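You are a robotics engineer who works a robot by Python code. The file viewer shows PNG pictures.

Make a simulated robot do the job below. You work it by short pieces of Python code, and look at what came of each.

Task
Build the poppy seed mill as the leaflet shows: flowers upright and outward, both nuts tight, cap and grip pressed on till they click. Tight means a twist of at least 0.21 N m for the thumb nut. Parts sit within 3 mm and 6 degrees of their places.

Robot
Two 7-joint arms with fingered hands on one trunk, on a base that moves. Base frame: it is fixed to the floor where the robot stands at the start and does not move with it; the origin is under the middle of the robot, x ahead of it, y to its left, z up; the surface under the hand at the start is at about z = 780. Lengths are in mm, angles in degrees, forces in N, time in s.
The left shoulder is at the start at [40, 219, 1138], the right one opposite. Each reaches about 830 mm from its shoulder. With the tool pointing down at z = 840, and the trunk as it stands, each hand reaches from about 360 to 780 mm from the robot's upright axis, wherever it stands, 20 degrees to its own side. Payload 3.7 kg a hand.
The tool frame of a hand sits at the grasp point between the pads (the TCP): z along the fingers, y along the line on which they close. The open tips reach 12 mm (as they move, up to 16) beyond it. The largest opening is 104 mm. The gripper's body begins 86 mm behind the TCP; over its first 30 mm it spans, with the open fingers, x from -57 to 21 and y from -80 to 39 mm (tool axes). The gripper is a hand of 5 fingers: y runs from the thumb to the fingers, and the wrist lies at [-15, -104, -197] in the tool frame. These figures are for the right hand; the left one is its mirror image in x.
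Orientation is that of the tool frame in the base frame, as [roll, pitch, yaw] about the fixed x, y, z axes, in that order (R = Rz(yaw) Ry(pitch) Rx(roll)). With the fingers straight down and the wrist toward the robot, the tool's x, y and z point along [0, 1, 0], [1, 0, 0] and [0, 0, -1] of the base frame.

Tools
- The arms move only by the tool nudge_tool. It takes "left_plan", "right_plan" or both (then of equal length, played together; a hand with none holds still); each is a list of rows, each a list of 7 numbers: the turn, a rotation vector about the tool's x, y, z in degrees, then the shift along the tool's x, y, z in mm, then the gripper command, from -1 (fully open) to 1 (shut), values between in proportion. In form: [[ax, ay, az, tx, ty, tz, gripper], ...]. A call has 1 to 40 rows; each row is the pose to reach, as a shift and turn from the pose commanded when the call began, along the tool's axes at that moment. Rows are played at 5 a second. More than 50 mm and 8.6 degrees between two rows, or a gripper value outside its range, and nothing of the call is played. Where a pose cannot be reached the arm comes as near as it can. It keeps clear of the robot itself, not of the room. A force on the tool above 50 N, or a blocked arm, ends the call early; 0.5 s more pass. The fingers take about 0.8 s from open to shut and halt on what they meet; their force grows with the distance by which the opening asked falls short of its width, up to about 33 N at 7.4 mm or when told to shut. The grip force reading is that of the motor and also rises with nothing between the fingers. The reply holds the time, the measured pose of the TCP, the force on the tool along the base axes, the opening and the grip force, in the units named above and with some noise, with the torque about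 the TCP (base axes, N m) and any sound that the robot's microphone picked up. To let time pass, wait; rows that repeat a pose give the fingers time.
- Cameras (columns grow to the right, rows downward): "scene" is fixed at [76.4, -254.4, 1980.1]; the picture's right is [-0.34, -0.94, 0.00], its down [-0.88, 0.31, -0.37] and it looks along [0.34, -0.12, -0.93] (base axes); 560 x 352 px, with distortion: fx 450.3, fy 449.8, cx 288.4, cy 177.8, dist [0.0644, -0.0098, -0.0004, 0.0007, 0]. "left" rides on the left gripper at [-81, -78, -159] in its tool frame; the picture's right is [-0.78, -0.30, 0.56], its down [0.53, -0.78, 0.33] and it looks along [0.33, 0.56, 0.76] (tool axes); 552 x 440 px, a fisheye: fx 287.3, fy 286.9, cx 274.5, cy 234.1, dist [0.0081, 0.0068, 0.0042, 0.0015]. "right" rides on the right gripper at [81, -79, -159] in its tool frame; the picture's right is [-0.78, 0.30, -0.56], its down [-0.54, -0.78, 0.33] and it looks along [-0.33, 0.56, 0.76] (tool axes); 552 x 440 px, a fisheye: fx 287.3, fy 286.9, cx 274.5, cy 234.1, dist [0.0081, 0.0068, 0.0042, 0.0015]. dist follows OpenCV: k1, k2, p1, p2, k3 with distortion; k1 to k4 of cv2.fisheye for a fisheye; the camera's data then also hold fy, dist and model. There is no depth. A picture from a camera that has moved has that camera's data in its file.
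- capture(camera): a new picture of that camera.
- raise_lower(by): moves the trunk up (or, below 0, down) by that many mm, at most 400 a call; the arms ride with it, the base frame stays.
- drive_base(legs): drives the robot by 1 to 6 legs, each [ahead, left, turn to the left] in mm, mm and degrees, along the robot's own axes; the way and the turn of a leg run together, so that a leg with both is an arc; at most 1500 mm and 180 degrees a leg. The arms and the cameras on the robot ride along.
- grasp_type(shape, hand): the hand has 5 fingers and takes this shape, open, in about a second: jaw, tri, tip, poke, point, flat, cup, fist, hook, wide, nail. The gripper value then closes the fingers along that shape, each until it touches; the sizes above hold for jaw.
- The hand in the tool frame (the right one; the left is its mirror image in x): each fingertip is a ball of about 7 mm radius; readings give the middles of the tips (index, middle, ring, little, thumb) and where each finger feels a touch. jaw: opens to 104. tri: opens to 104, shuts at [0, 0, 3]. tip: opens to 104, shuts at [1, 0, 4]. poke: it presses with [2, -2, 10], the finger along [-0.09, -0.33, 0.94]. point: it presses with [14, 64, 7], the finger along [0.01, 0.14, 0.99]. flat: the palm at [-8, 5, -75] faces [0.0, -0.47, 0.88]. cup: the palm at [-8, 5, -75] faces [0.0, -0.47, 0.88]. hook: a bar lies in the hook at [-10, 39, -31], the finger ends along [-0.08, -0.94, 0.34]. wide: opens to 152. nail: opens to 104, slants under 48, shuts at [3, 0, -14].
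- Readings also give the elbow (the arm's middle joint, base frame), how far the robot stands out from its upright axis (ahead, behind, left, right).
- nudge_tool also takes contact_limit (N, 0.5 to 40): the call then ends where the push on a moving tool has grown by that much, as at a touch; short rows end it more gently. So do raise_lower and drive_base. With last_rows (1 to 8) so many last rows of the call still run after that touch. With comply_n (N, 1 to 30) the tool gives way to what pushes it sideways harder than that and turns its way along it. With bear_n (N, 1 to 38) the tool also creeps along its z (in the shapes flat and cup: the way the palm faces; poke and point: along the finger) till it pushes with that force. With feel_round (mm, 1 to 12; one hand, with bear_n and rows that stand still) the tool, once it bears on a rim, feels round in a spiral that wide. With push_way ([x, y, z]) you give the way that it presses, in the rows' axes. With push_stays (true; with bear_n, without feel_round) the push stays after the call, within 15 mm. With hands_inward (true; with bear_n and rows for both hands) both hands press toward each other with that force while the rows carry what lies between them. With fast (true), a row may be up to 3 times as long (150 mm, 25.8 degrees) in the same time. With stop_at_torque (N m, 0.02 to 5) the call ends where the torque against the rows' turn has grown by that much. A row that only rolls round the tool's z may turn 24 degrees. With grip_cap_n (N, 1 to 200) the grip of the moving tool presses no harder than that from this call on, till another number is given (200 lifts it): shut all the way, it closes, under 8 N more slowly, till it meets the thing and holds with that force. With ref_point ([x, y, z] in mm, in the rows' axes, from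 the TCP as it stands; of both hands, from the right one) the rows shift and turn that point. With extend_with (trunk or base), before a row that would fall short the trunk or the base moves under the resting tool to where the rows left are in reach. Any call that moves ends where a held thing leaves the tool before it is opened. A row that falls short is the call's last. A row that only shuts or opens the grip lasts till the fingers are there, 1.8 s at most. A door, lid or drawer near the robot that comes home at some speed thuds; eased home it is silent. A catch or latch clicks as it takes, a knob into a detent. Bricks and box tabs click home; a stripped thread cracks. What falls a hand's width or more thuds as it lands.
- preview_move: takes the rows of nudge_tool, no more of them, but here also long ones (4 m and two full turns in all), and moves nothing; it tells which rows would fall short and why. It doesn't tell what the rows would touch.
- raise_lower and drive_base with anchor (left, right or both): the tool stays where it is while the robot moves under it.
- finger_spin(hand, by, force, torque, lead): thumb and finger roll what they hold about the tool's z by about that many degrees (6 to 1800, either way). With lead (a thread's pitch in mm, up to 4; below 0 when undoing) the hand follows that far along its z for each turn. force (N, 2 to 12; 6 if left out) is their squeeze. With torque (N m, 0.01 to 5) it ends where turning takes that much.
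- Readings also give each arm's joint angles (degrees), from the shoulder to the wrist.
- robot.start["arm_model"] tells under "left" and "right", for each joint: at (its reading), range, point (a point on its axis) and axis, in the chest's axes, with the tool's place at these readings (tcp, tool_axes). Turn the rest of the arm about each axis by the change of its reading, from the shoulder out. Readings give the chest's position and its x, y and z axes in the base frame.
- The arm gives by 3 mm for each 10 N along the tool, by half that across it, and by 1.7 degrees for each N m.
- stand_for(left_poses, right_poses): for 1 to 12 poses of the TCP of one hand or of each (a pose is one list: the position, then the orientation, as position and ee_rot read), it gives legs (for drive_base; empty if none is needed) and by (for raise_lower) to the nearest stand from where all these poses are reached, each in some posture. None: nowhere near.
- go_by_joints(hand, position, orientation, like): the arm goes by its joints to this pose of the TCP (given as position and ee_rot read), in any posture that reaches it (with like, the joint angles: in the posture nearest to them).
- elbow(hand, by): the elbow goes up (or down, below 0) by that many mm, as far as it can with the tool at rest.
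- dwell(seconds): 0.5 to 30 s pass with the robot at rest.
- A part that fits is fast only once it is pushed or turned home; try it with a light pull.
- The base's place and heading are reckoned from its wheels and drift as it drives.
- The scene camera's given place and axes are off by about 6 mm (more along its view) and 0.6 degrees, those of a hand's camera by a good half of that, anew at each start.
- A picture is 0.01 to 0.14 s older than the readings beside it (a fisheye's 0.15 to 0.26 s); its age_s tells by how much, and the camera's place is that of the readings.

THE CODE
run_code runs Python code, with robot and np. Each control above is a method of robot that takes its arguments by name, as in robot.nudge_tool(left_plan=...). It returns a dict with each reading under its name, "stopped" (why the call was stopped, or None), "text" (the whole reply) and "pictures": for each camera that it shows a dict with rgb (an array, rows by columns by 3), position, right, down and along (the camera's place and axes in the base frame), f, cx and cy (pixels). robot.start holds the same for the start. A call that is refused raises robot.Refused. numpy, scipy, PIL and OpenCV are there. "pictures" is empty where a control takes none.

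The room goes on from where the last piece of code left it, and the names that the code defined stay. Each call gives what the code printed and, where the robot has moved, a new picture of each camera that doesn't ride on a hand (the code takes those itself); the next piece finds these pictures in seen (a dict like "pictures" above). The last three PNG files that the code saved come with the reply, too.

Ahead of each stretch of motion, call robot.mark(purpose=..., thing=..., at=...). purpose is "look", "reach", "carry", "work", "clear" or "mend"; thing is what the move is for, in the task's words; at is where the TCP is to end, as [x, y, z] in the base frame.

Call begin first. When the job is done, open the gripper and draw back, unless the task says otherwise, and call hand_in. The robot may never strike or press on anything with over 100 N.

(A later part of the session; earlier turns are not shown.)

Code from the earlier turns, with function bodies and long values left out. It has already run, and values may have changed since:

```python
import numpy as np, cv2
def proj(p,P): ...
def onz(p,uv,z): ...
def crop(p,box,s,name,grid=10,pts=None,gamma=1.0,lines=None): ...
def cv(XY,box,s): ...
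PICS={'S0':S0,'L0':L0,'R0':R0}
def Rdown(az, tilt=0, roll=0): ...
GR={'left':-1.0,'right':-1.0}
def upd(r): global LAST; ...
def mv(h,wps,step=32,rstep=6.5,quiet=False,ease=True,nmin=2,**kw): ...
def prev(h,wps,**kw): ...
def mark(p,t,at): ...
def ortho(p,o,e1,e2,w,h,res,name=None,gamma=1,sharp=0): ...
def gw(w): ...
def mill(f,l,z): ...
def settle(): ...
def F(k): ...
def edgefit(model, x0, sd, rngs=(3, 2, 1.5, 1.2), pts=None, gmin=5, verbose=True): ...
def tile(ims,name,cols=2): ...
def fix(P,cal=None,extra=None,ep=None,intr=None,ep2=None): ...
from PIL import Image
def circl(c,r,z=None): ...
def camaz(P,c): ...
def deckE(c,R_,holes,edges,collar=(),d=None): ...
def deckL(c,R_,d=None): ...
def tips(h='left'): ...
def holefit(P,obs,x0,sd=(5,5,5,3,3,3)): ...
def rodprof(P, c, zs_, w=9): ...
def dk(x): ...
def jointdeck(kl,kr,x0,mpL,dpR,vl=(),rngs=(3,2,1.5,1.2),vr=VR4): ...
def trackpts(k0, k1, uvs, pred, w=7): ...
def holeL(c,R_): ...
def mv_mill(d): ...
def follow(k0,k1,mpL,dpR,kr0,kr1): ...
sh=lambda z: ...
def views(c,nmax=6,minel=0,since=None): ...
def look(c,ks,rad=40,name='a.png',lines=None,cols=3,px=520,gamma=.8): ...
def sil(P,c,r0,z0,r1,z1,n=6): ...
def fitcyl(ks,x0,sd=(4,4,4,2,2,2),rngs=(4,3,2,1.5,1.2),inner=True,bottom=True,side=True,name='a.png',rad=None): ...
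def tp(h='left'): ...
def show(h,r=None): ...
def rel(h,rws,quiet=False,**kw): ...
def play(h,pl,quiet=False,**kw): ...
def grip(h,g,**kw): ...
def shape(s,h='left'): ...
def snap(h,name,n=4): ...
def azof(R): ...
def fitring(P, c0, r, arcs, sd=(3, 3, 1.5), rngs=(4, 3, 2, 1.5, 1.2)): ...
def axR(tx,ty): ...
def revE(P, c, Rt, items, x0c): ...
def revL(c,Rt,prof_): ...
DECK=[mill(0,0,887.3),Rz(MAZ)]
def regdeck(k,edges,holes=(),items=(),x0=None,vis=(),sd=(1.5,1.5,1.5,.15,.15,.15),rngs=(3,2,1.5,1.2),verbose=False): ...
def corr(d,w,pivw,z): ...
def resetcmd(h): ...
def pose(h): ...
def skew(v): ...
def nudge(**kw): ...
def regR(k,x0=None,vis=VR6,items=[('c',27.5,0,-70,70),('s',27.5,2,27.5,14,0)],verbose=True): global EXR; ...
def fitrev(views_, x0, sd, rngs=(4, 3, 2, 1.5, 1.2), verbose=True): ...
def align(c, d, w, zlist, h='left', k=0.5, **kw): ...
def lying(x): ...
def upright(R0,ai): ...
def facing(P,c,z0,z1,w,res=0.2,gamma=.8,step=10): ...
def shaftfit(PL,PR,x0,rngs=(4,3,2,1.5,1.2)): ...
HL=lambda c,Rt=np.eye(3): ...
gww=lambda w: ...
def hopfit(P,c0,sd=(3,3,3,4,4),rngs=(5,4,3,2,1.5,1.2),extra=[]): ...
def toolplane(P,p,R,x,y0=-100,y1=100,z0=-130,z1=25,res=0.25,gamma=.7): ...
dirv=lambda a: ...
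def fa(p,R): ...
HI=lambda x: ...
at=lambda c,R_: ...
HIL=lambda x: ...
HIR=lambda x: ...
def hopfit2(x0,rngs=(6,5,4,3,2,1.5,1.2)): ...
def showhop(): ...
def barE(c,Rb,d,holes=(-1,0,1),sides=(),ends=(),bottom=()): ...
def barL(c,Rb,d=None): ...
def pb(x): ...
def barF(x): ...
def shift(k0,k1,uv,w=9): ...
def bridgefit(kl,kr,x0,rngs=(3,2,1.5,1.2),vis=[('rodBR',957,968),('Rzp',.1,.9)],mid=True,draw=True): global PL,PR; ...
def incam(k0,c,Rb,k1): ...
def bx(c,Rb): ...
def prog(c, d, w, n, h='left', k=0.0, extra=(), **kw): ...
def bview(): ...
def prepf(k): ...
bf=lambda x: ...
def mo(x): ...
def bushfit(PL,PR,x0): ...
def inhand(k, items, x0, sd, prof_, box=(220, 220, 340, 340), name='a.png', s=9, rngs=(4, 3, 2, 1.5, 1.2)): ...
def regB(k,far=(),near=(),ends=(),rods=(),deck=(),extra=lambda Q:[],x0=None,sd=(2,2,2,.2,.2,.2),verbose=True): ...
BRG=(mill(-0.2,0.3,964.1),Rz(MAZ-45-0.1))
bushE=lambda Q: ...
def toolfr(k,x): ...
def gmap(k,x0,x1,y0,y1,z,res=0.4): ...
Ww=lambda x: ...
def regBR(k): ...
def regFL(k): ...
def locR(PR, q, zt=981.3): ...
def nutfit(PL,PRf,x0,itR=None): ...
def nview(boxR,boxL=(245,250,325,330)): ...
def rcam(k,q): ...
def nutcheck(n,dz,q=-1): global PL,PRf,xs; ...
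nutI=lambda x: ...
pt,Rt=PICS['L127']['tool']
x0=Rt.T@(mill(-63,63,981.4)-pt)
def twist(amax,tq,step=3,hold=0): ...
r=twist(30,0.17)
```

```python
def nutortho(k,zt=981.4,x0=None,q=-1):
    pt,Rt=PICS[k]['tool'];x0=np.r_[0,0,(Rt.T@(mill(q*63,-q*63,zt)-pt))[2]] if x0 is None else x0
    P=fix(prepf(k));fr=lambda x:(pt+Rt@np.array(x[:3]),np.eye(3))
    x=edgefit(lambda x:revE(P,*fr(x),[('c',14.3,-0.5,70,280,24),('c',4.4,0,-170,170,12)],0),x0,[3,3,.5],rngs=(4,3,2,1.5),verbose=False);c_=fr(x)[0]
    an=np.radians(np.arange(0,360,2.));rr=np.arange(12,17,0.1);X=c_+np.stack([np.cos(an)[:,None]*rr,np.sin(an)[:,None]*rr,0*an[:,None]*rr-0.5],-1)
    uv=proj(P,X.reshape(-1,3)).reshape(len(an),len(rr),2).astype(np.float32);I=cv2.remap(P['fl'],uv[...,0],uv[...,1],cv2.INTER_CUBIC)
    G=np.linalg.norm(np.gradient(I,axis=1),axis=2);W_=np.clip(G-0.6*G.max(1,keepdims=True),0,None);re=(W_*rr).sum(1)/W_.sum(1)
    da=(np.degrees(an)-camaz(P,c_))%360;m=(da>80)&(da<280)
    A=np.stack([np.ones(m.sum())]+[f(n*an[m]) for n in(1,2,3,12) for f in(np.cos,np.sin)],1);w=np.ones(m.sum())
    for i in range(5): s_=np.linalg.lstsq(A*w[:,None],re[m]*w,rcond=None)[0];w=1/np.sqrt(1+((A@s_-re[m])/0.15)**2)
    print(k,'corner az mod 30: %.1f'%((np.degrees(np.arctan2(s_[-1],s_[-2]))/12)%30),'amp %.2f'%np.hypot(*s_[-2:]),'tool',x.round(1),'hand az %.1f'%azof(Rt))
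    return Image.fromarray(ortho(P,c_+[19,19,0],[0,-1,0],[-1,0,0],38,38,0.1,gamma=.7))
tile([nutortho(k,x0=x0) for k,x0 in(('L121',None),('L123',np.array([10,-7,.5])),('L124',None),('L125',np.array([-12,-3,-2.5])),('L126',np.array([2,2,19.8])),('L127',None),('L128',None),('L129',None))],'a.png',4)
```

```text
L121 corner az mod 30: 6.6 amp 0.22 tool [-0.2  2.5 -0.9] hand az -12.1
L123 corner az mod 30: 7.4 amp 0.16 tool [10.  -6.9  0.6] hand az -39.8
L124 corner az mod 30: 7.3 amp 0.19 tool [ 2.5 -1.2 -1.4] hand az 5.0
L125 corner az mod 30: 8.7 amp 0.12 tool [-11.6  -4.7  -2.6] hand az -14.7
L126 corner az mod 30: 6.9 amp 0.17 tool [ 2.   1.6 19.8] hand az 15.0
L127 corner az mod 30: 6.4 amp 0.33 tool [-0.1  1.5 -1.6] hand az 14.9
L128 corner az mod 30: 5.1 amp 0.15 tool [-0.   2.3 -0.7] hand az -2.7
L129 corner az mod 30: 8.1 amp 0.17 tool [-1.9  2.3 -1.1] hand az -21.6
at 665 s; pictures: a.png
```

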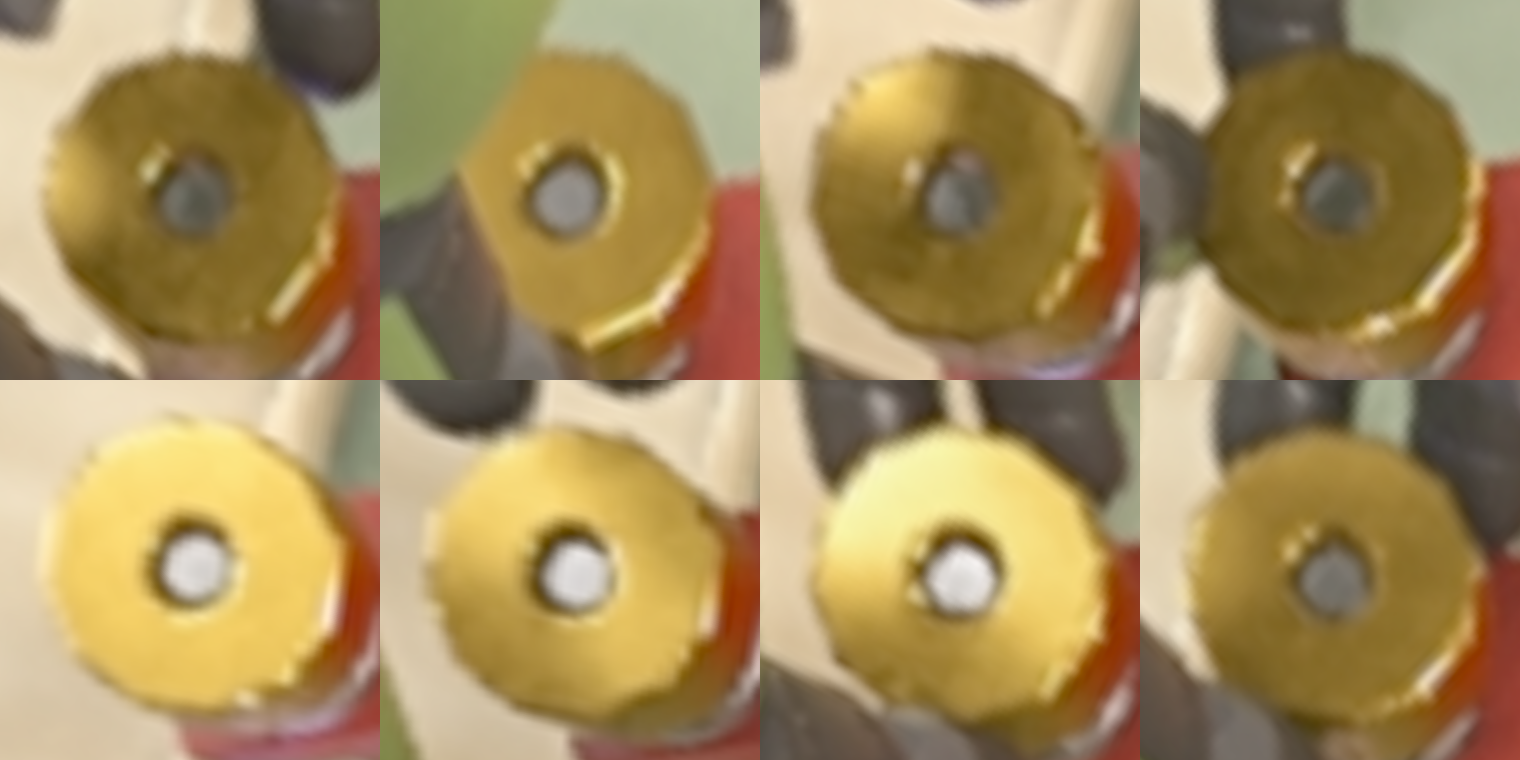

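```python
r=rel('left',[[0,0,0,0,0,0,1]]*3,grip_cap_n=20);tips()
T0=LAST['left_wrist_torque'][2];print('base torque',T0)
if abs(LAST['left_touch'][4][0])<3:
    r=twist(27,max(0.08,0.31-T0))
snap('left','L130');crop(F('L130'),(220,220,350,350),8,'a.png',grid=0);nutortho('L130');print(r['text'][:330])
```

```text
t 665.6 stop  | left [ 398.5 -384.2  980.5] mill [-64.9  65.7] F [-0.86, 0.55, -0.02] T [0.0, 0.0, 0.21] w 19.6 gf 19.7
    left_touch : [[-8.2, 15.0, 4.0], [6.2, 11.9, 2.9], None, None, [-0.5, -13.3, 2.9]]
[[-9.6, 18.5, 4.0], [8.6, 13.8, 2.9], [25.2, -4.2, -65.7], [36.7, -5.1, -70.9], [-0.4, -17.4, 3.0]] [[-8.2, 15.0, 4.0], [6.2, 11.9, 2.9], None, None, [-0.5, -13.3, 2.9]]
base torque 0.21
t 668.1 stop  | left [ 402.7 -380.7  981.1] mill [-63.8  71.1] F [4.3, 6.4, 0.8] T [0.0, -0.02, 0.1] w 14.6 gf 19.9
    left_touch : [[-7.7, 16.6, 5.4], [5.3, 8.8, 2.0], None, None, [0.4, -11.1, 2.0]]
None
[[-8.6, 19.5, 4.6], [8.8, 8.9, 2.4], [25.2, -4.2, -65.7], [36.7, -5.1, -70.9], [1.5, -15.7, 1.3]] [[-7.7, 16.6, 5.4], [5.3, 8.8, 2.0], None, None, [0.4, -11.1, 2.0]]
turned 26.718459226135632 az -48.37675819924723
L130 corner az mod 30: 21.8 amp 0.46 tool [ 1.2 -1.9 -0.4] hand az -48.4
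t: 668.1
left_position: [403.4, -380.9, 981.2]
left_ee_rot: [179.7, -0.9, 41.6]
left_wrist_force: [4.3, 6.4, 0.8]
left_wrist_torque: [0.0, -0.02, 0.1]
left_grip_width: 14.6
left_gripper_force: 19.9
left_shape: tri
left_fingertips: [[-8.6, 19.5, 4.6], [8.8, 8.9, 2.4], [25.2, -4.2, -65.7], [36.7, -5.1, -70.9], [1.5, -15.7, 1.3]]
l
at 668 s; pictures: scene, a.png
```

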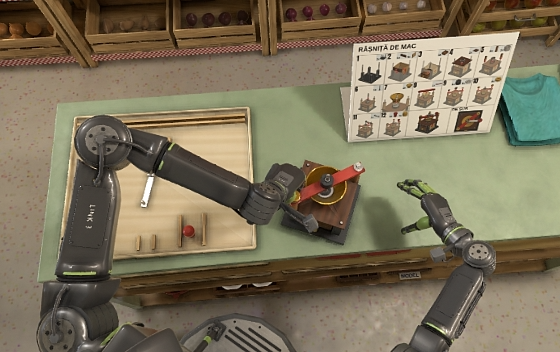

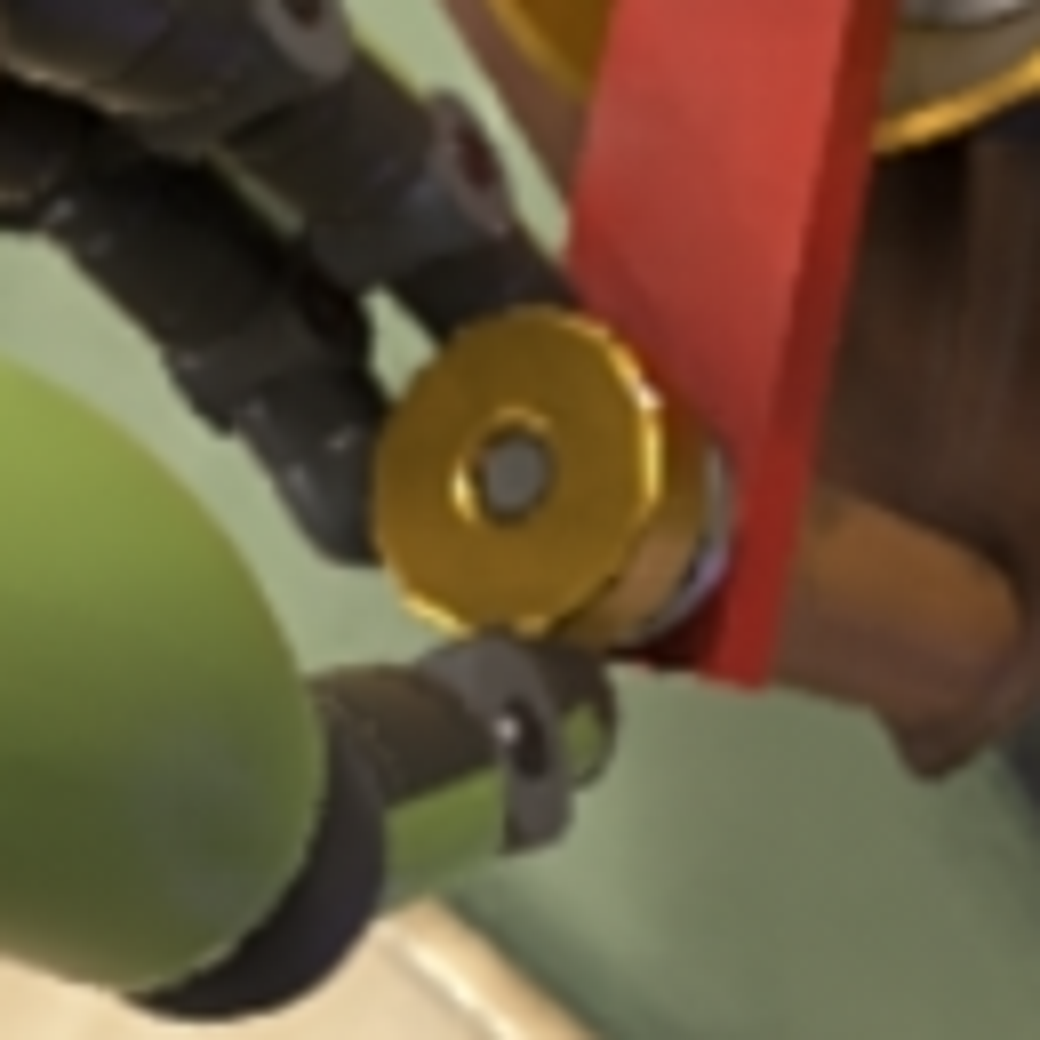

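```python
print(r['text'][-250:]);print([k for k in r if k not in robot.start])
pt,Rt=PICS['L130']['tool'];c0=onz(fix(PICS['L130']),cv((512,472),(220,220),8),981.4);x0=Rt.T@(c0-pt);print(x0)
tile([nutortho('L129'),nutortho('L130',x0=x0)],'a.png',2)
snap('right','R130');crop(rcam('R130',0),(0,40,230,370),3,'b.png',grid=0,lines=barL(*BRG)+deckL(*DECK))
```

```text
ravel left (down, up): [-415.0, 57.0]
robot x, y, heading: [32.4, -41.7, -52.4]
stands out: [734.0, 333.0, 432.0, 402.0]
chest position: [34.6, -41.2, 1176.5]
chest axes: [[0.6113, -0.7914, -0.0026], [0.7914, 0.6113, -0.0011], [0.0025, -0.0014, 1.0]]
['left_touch', "left joints allow a turn about the tool's z of"]
[-6.5   2.56 -0.42]
L129 corner az mod 30: 8.1 amp 0.17 tool [-1.9  2.3 -1.1] hand az -21.6
L130 corner az mod 30: 7.9 amp 0.21 tool [-6.1  3.7 -0.4] hand az -48.4
at 668 s; pictures: a.png, b.png
```

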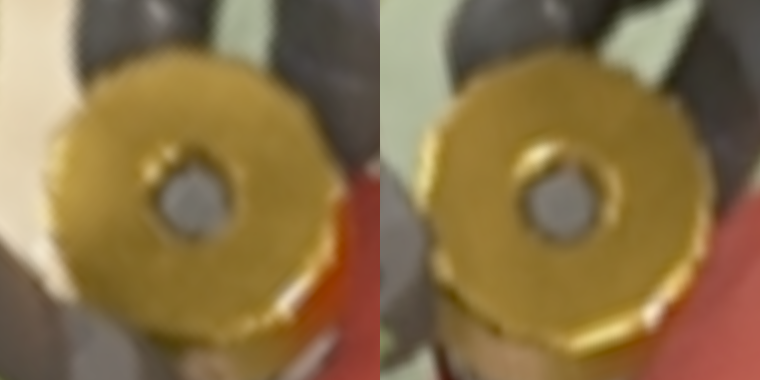

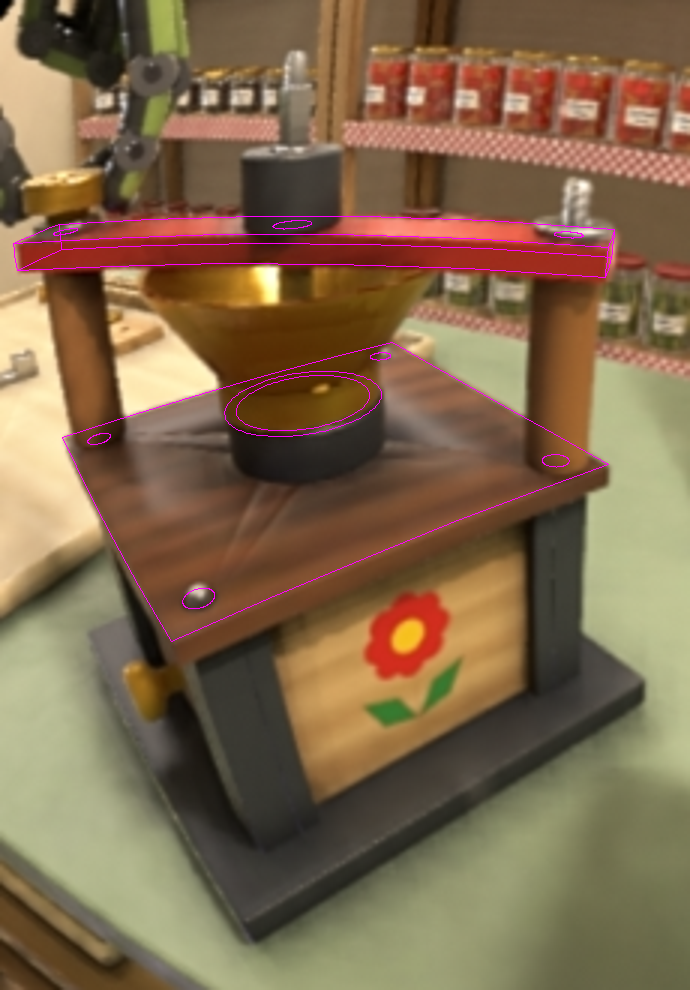

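```python
r=grip('left',gw(40));resetcmd('left');snap('left','L131')
def nut_in_tool(k,q=-1,zt=981.4,guess=None):
    pt,Rt=PICS[k]['tool'];x0=Rt.T@(mill(q*63,-q*63,zt)-pt)+([1.8,1.8,0] if guess is None else guess)
    return inhand(k,lambda x:[('c',14.3,-0.5,70,280,20),('c',4.4,0,-170,170,12)],[*x0,0,0],[3,3,.3,.3,.3],lambda x:[(14.4,0),(4.4,0),(14.4,-10)],box=(220,220,350,350),s=8)
xi=nut_in_tool('L131')
```

```text
t 670.5 stop  | left [ 402.3 -381.1  981. ] mill [-63.8  70.6] F [0.5, 1.03, 0.11] T [0.01, 0.0, 0.0] w 40.7 gf 0.1
x [-6.18  3.6  -0.42  0.03  0.  ] sd [0.2  0.22 0.29 0.3  0.3 ]
  edge res ['0.0/0.3/20', '-0.6/0.4/12']
at 670 s; pictures: scene, a.png
```

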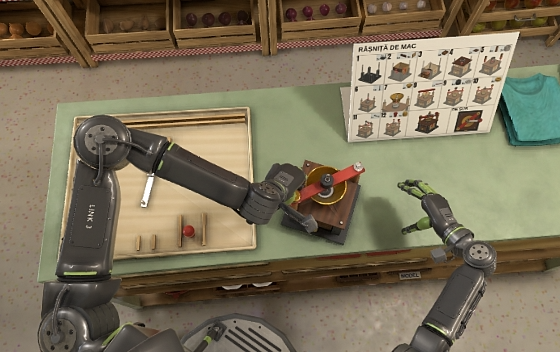

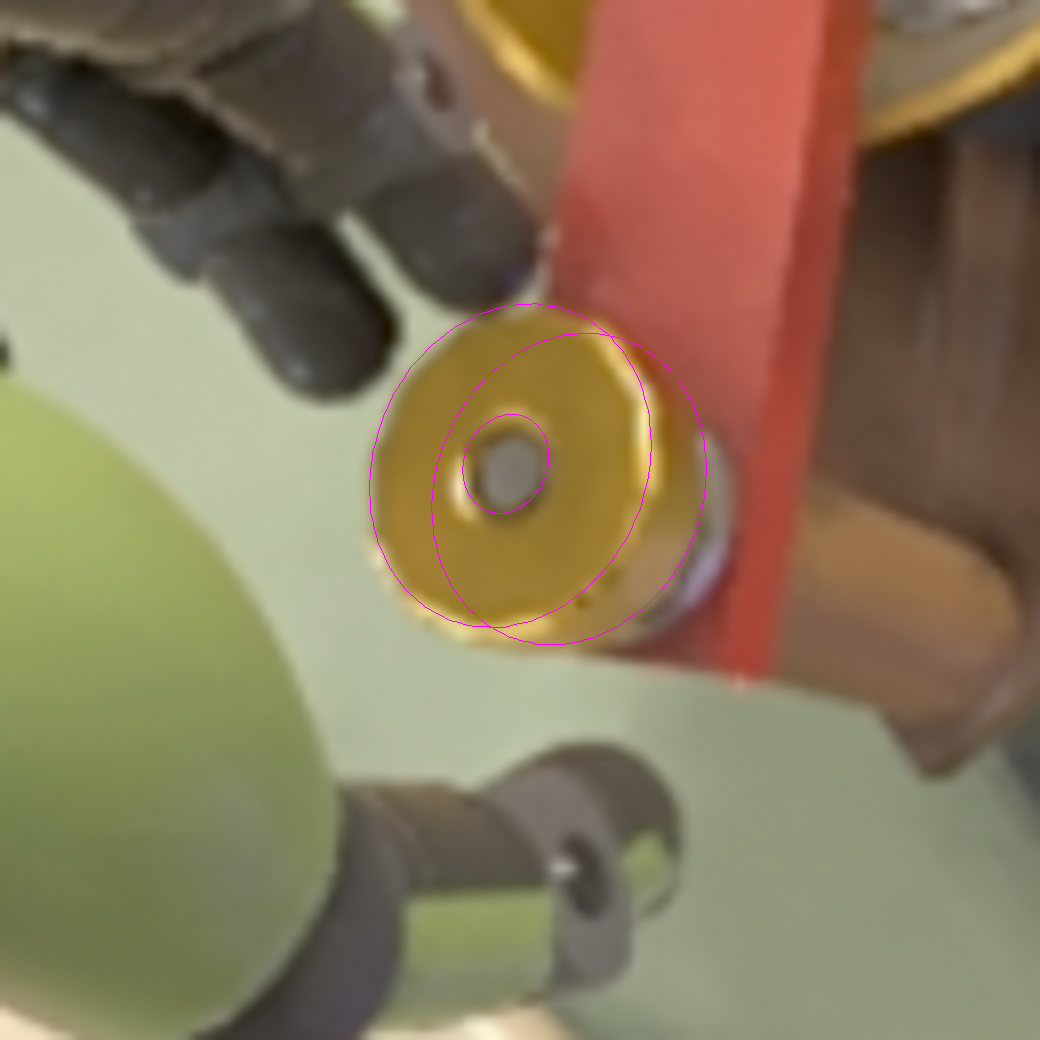

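```python
g=gw(40)
r=rel('left',[[0,0,-4,-4,1,0.3,g],[0,0,-8.4,-7.3,1.65,0.5,g]],quiet=True);settle();snap('left','L132');xi=nut_in_tool('L132');print(azof(tp('left')[1]))
if abs(xi[0]-0.8)<1.3 and abs(xi[1]-2)<2:
    r=grip('left',1,grip_cap_n=17);tips()
    if abs(LAST['left_touch'][4][0])<2.5:
        r=twist(20,0.30,step=4)
        snap('left','L133');pt,Rt=PICS['L133']['tool'];nutortho('L133').save('b.png');crop(F('L133'),(220,220,350,350),8,'a.png',grid=0)
```

```text
x [ 5.94  3.35 -1.88  0.02 -0.  ] sd [0.23 0.22 0.29 0.3  0.3 ]
  edge res ['-0.0/0.4/20', '-0.1/0.5/11']
-40.37818898911549
at 672 s; pictures: scene, a.png
```

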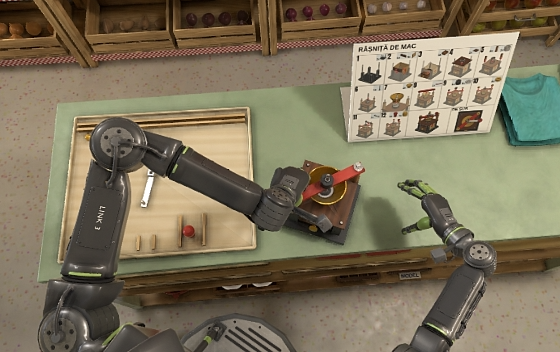

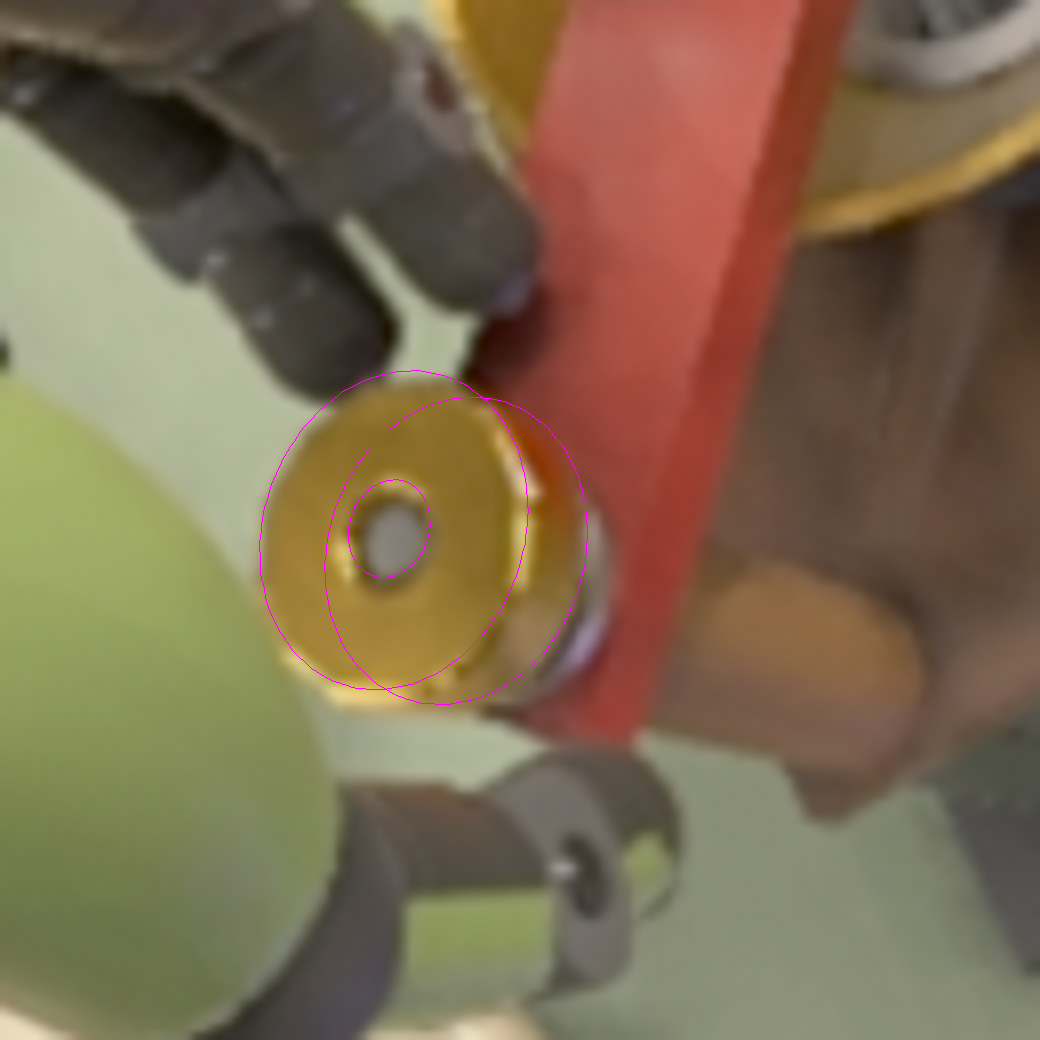

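```python
r=rel('left',[[0,0,0,2.6,0.3,-0.3,g],[0,0,0,5.0,0.6,-0.6,g]],quiet=True);settle();snap('left','L132');xi=nut_in_tool('L132');print(azof(tp('left')[1]))
if abs(xi[0]-0.8)<1.3 and abs(xi[1]-2)<2:
    r=grip('left',1,grip_cap_n=17);tips()
    if abs(LAST['left_touch'][4][0])<2.5:
        r=twist(20,0.30,step=4)
        snap('left','L133');pt,Rt=PICS['L133']['tool'];nutortho('L133').save('b.png');crop(F('L133'),(220,220,350,350),8,'a.png',grid=0)
```

```text
x [ 0.3   1.32 -2.33 -0.    0.02] sd [0.22 0.23 0.3  0.3  0.3 ]
  edge res ['-0.1/0.5/20', '-0.3/0.5/12']
-40.396294981572105
t 675.2 stop  | left [ 396.5 -387.4  978.5] mill [-64.5  62. ] F [-0.01, 0.28, 0.38] T [-0.02, -0.02, -0.05] w 21.2 gf 12.3
    left_touch : [[-6.4, 12.8, 4.9], [7.0, 11.7, 2.9], None, None, [-1.0, -15.1, 2.9]]
[[-9.2, 16.7, 4.1], [8.4, 17.3, 2.6], [24.7, -6.9, -60.0], [35.7, -8.2, -65.6], [1.3, -19.3, 2.7]] [[-6.4, 12.8, 4.9], [7.0, 11.7, 2.9], None, None, [-1.0, -15.1, 2.9]]
t 676.7 stop  | left [ 401.4 -386.   979.5] mill [-61.5  66.1] F [3.6, 3.9, 1.2] T [-0.03, 0.01, 0.21] w 19.9 gf 17.2
    left_touch : [[-8.8, 13.5, 4.1], [6.1, 10.8, 2.8], None, None, [-2.9, -13.7, 3.2]]
None
[[-8.9, 18.1, 4.2], [8.7, 13.8, 2.6], [25.1, -3.9, -65.0], [36.4, -6.1, -71.0], [-3.6, -18.5, 2.9]] [[-8.8, 13.5, 4.1], [6.1, 10.8, 2.8], None, None, [-2.9, -13.7, 3.2]]
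turned 19.61944116418318 az -60.06139013414318
L133 corner az mod 30: 6.2 amp 0.23 tool [-1.5  2.  -1.9] hand az -60.1
at 677 s; pictures: scene, b.png, a.png
```

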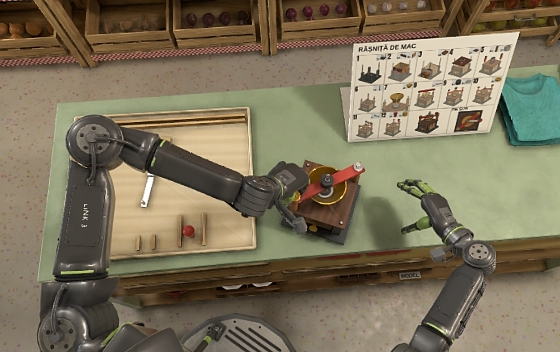

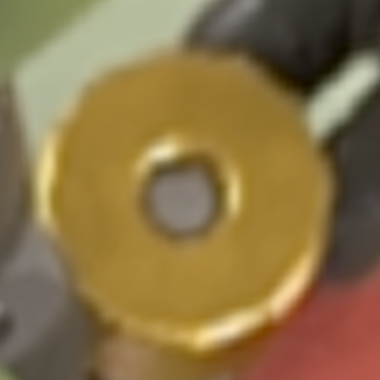

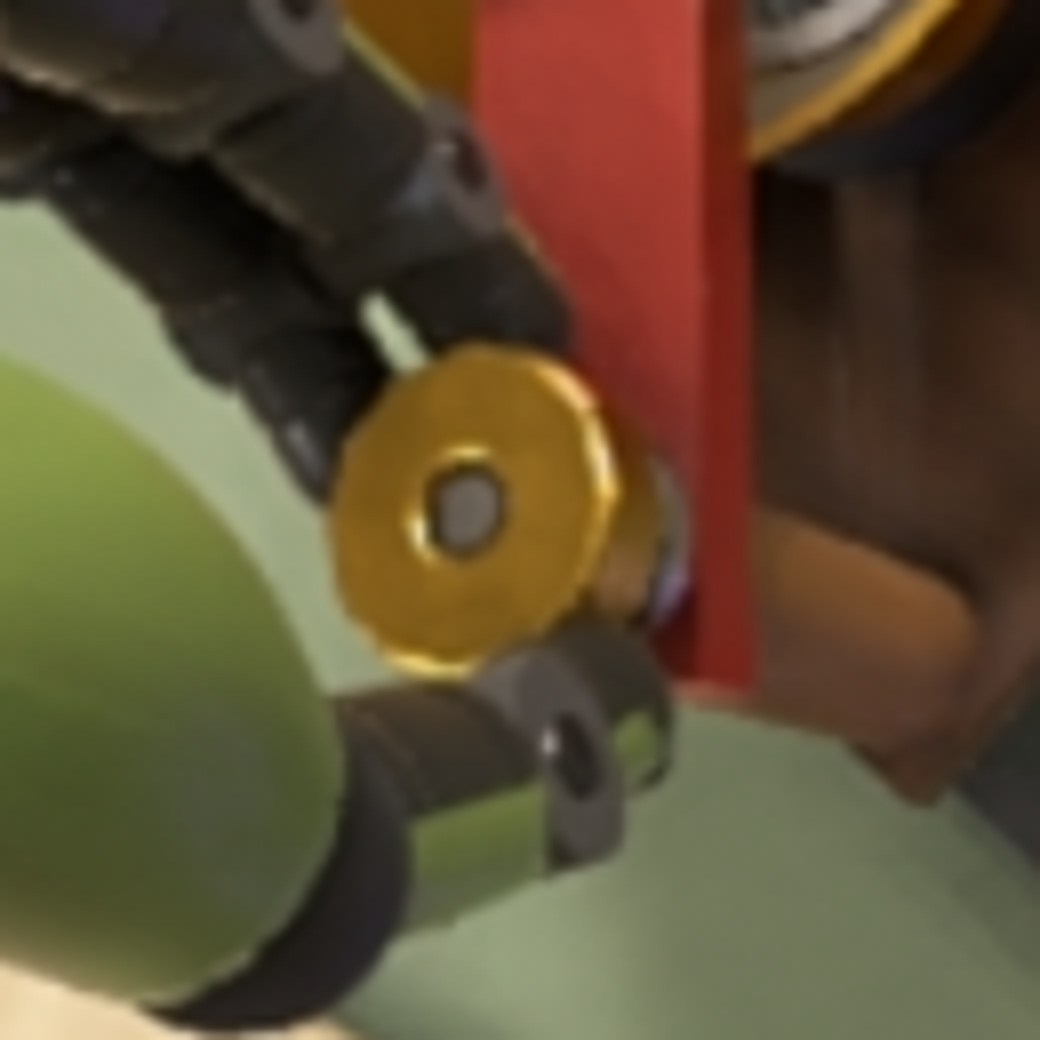

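```python
r=twist(12,0.10,step=3)
Ts=[LAST['left_wrist_torque'][2]];settle();Ts.append(LAST['left_wrist_torque'][2]);print(Ts);show('left');tips()
snap('left','L134');nutortho('L134',x0=np.array([-2.5,2,-1.5])).save('b.png');crop(F('L134'),(220,220,350,350),8,'a.png',grid=0)
```

```text
t 677.9 stop  | left [ 400.1 -384.9  978.6] mill [-63.2  66.2] F [2.7, 3.4, 0.1] T [0.04, 0.0, 0.33] w 20.5 gf 17.4
    left_touch : [[-6.5, 14.6, 4.3], [7.5, 11.8, 2.8], None, None, [-2.0, -13.8, 2.3]]
None
[[-9.7, 17.3, 3.7], [9.9, 14.2, 3.5], [25.1, -3.9, -65.0], [36.4, -6.1, -71.0], [-3.6, -18.5, 2.9]] [[-6.5, 14.6, 4.3], [7.5, 11.8, 2.8], None, None, [-2.0, -13.8, 2.3]]
turned 11.8148325794794 az -71.87622271362258
[0.33, 0.3]
t 678.4 stop  | left [ 400.  -384.9  978.7] mill [-63.3  66.2] F [2.83, 3.28, 0.03] T [0.01, 0.02, 0.3] w 20.4 gf 16.7
    left_touch : [[-7.0, 14.3, 3.7], [7.1, 12.3, 3.3], None, None, [-0.6, -13.5, 2.9]]
[[-9.7, 17.3, 3.7], [9.9, 14.2, 3.5], [25.1, -3.9, -65.0], [36.4, -6.1, -71.0], [-2.1, -18.4, 3.1]] [[-7.0, 14.3, 3.7], [7.1, 12.3, 3.3], None, None, [-0.6, -13.5, 2.9]]
L134 corner az mod 30: 7.6 amp 0.16 tool [-1.3  2.6 -1.6] hand az -71.8
at 678 s; pictures: scene, b.png, a.png
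```

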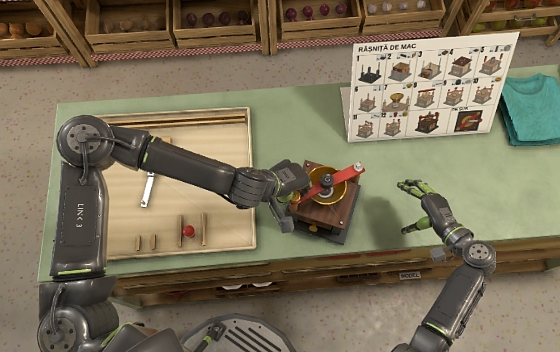

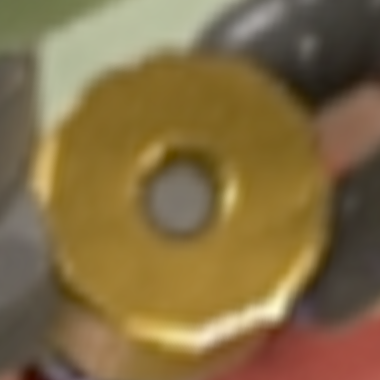

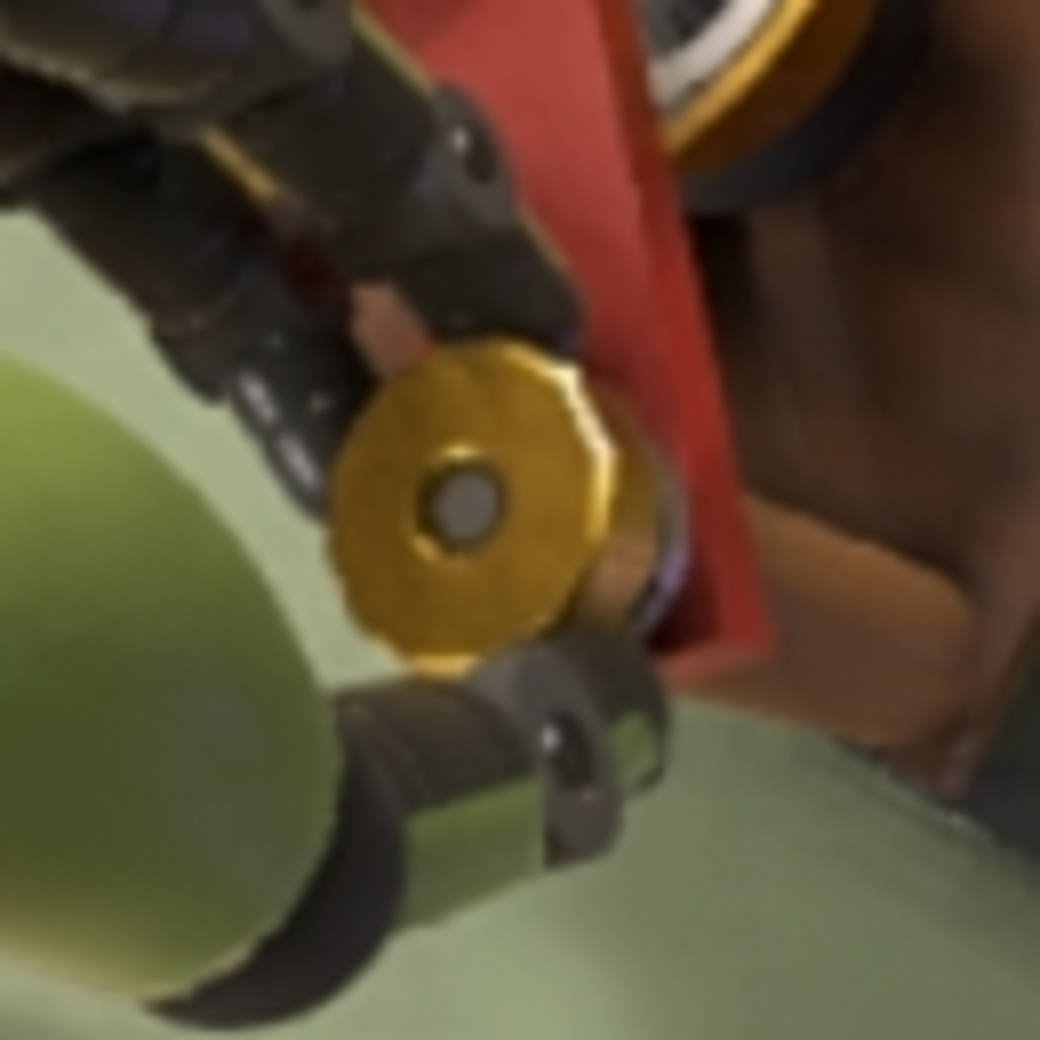

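```python
n1=np.array([759.3,-58.2,800.])
p,R=pose('left');mark('clear','thumb nut',p+[0,0,45])
r=rel('left',[[0,0,-4,0,0,0,gw(42)],[0,0,-6,0,0,-2,gw(48)]]);resetcmd('left')
p,R=pose('left');Rn=Rdown(-14)
W=[(p+[0,0,22],Rdown(-62),None),(p+[12,25,45],Rdown(-55),None),([540,-260,995],Rdown(-38),None),([735,-80,905],Rdown(-18),gw(70)),([n1[0],n1[1],850],Rn,gw(90))]
r=prev('left',W)
if 'every row' in r['text']:
    mark('reach','thumb nut',[n1[0],n1[1],799.5])
    r=mv('left',W);r=shape('tip');show('left');tips()
    snap('left','L135');snap('right','R135')
    xn=fitcyl(['L135'],[*n1,14.4,4.4,790],sd=(3,3,.3,.3,.3,.5),side=False,name=None)
    crop(F('L135'),(150,150,450,440),4,'a.png',grid=0,lines=[circl(xn[:3],14.5),circl(xn[:3],4.2)])
    crop(rcam('R135',0),(0,40,230,170),6,'b.png',grid=0,gamma=0.7,lines=barL(*BRG))
```

```text
t 680.3 stop  | left [ 397.7 -387.   982.6] mill [-63.8  63. ] F [0.2, -0.3, -0.1] T [0.03, 0.02, 0.03] w 47.2 gf 0.1
22 every row is in reach
left fingertips at the last pose, as now bent (base frame): [[788.0, -74.0, 846.0], [794.0, -57.0, 846.0], [760.0, -32.0, 910.0], [761.0, -20.0, 916.0], [728.0, -50.0, 847.0]]
t 685.8 stop  | left [761.3 -58.4 850.5] mill [ 22.9 545.4] F [0.7, -0.6, 0.4] T [-0.02, 0.0, -0.01] w 91.2 gf 0.1
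t 686.7 stop  | left [761.2 -58.1 850.4] mill [ 22.7 545.6] F [0.5, 0.2, -0.2] T [-0.02, -0.01, -0.01] w 98.9 gf 0.1
[[-0.1, 58.3, 2.6], [9.0, -3.2, -41.8], [25.1, -6.9, -55.6], [35.9, -8.4, -61.5], [0.3, -59.6, 2.0]] None
cyl [760.15 -57.96 800.05  14.04   4.42 789.82]
at 687 s; pictures: scene, a.png, b.png
```

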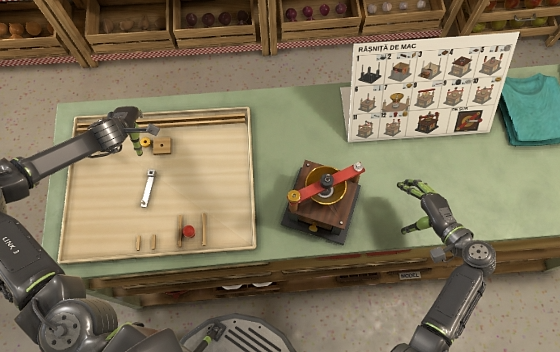

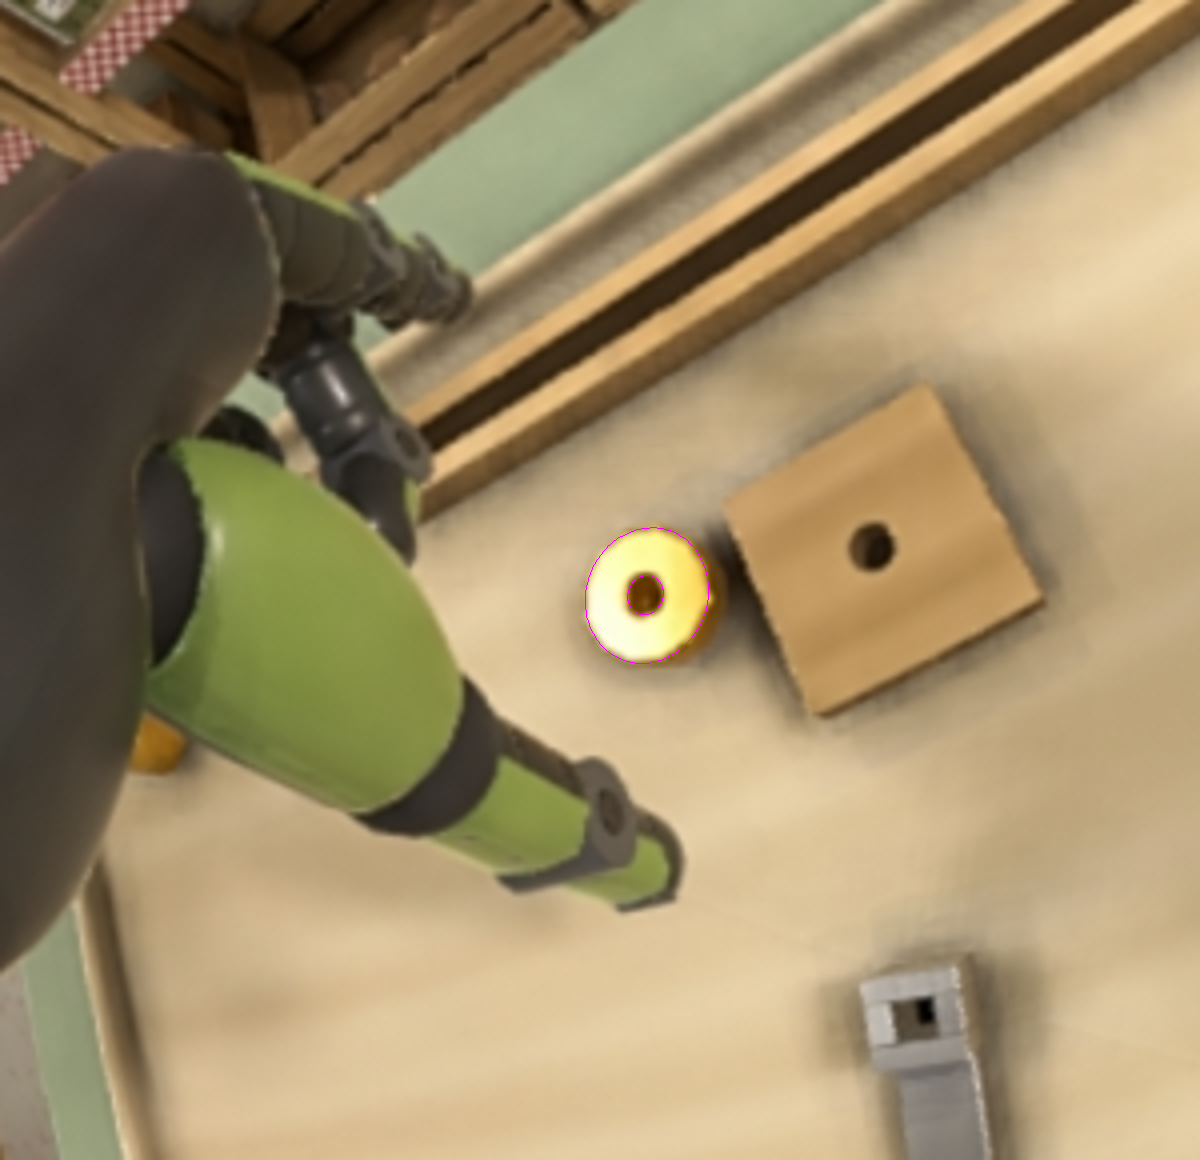

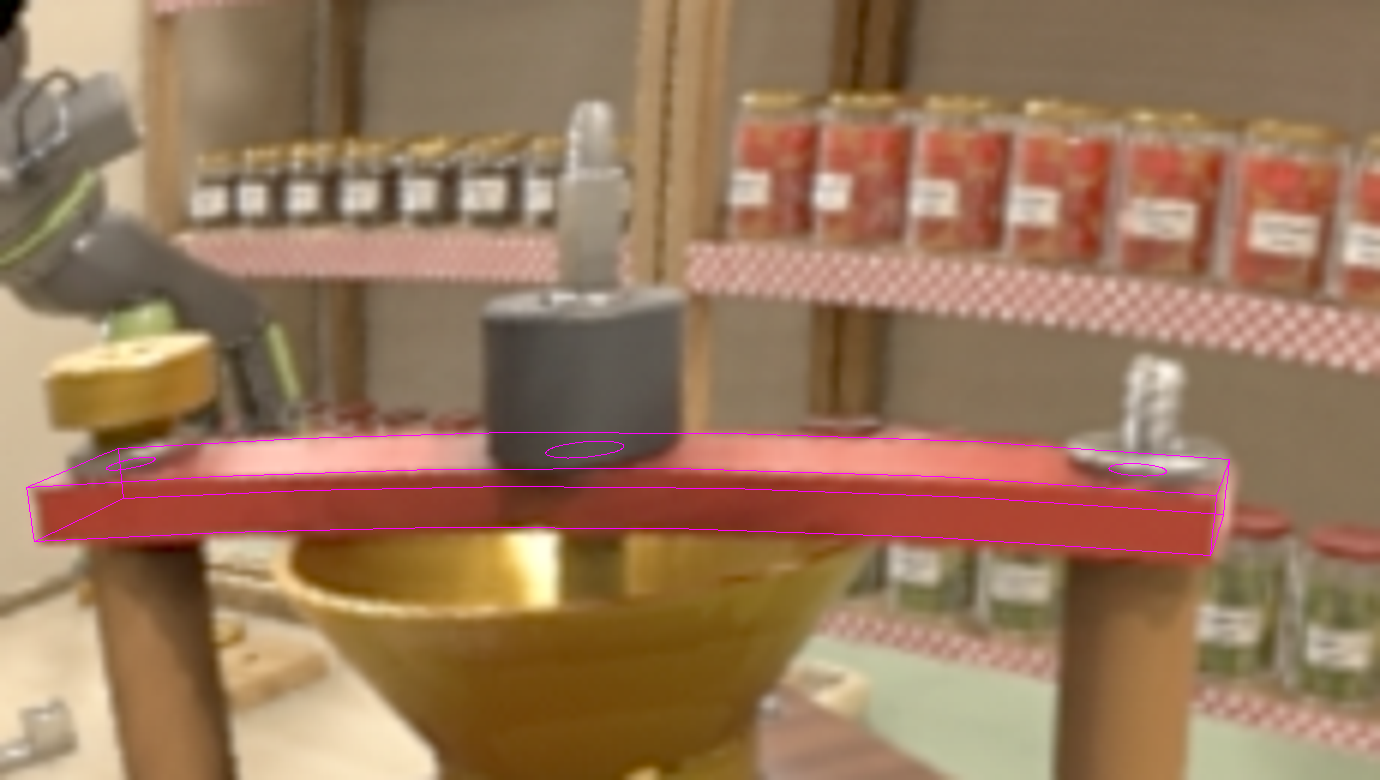

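```python
p,R=pose('left');pt,Rt=tp('left');d=np.r_[np.array([759.6,-58.3])-pt[:2],0]
r=mv('left',[(p+d*.8+[0,0,-20],None,gw(55)),(p+d+[0,0,812-pt[2]],None,gw(42))],step=12);settle();show('left');tips();snap('left','L136')
xn=fitcyl(['L136'],[*n1,14.4,4.4,790],sd=(3,3,.2,.3,.3,.5),side=False,name=None)
pt,Rt=PICS['L136']['tool'];nt=Rt.T@(xn[:3]-pt);print('nut in tool',nt,'cmd z',pose('left')[0][2])
crop(F('L136'),(200,190,380,370),6,'a.png',grid=0,lines=[circl(xn[:3],14.5),circl(xn[:3],4.2),circl(xn[:3],14.5,790)])
```

```text
t 688.0 stop  | left [759.7 -59.7 810.6] mill [ 22.4 543.4] F [0.5, 0.5, -0.1] T [0.0, -0.05, -0.01] w 45.0 gf 0.0
t 688.5 stop  | left [759.7 -59.6 810.9] mill [ 22.4 543.5] F [-0.24, -0.02, -0.39] T [0.0, -0.03, 0.01] w 41.0 gf 0.1
[[-0.2, 28.0, 3.5], [9.2, -4.0, -47.3], [25.1, -6.9, -55.6], [35.9, -8.4, -61.5], [-0.3, -28.6, 3.1]] None
cyl [760.01 -59.34 799.95  14.35   4.28 790.25]
nut in tool [ 0.37  0.22 10.95] cmd z 811.288620654274
at 689 s; pictures: scene, a.png
```

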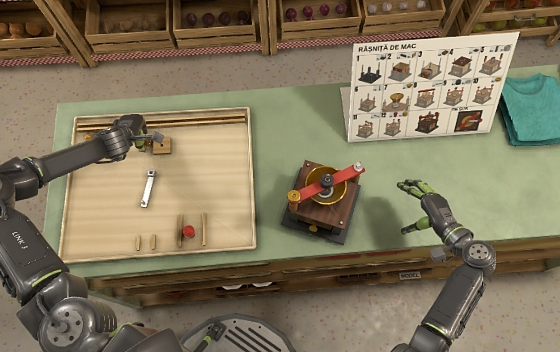

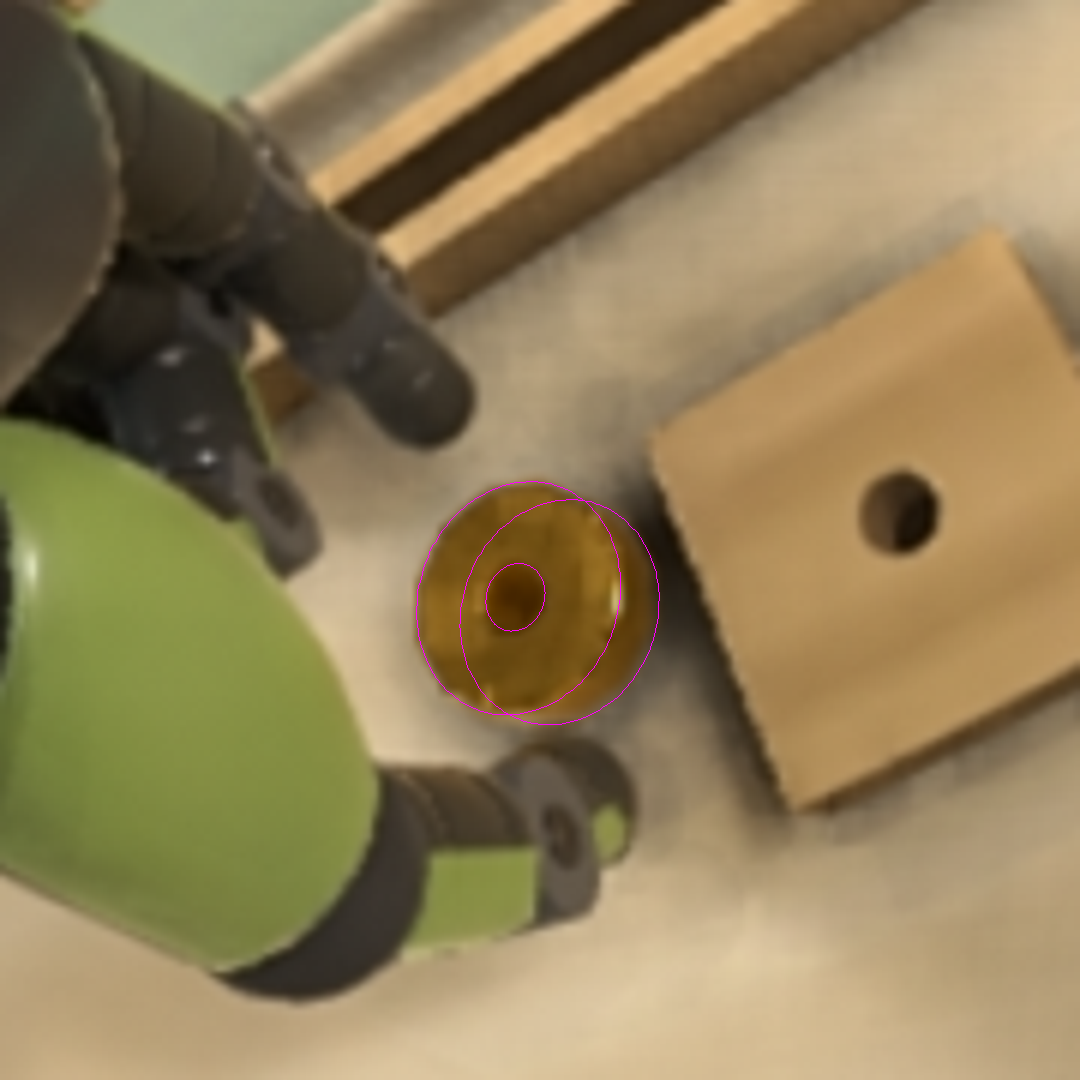

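```python
g=GR['left']
r=rel('left',[[0,0,0,0.4,0,z,g] for z in(4,7.5,10,11.8)],contact_limit=3)
r=grip('left',1,grip_cap_n=8);tips()
snap('left','L137');crop(F('L137'),(220,220,350,350),8,'a.png',grid=0)
```

```text
t 689.6 stop  | left [759.3 -58.4 799.8] mill [ 21.4 544.2] F [-1.1, -0.6, 1.1] T [0.04, 0.01, -0.01] w 41.0 gf 0.0
t 691.1 stop  | left [759.3 -58.6 800.1] mill [ 21.5 544. ] F [-0.09, 0.02, 0.0] T [-0.03, 0.02, 0.0] w 23.3 gf 7.7
    left_touch : [[-1.7, 13.8, 3.6], None, None, None, [1.2, -15.3, 2.8]]
[[-0.7, 19.2, 3.4], [8.5, -4.6, -51.8], [25.2, -7.4, -59.4], [35.5, -6.7, -66.5], [0.4, -19.5, 3.4]] [[-1.7, 13.8, 3.6], None, None, None, [1.2, -15.3, 2.8]]
at 691 s; pictures: scene, a.png
```

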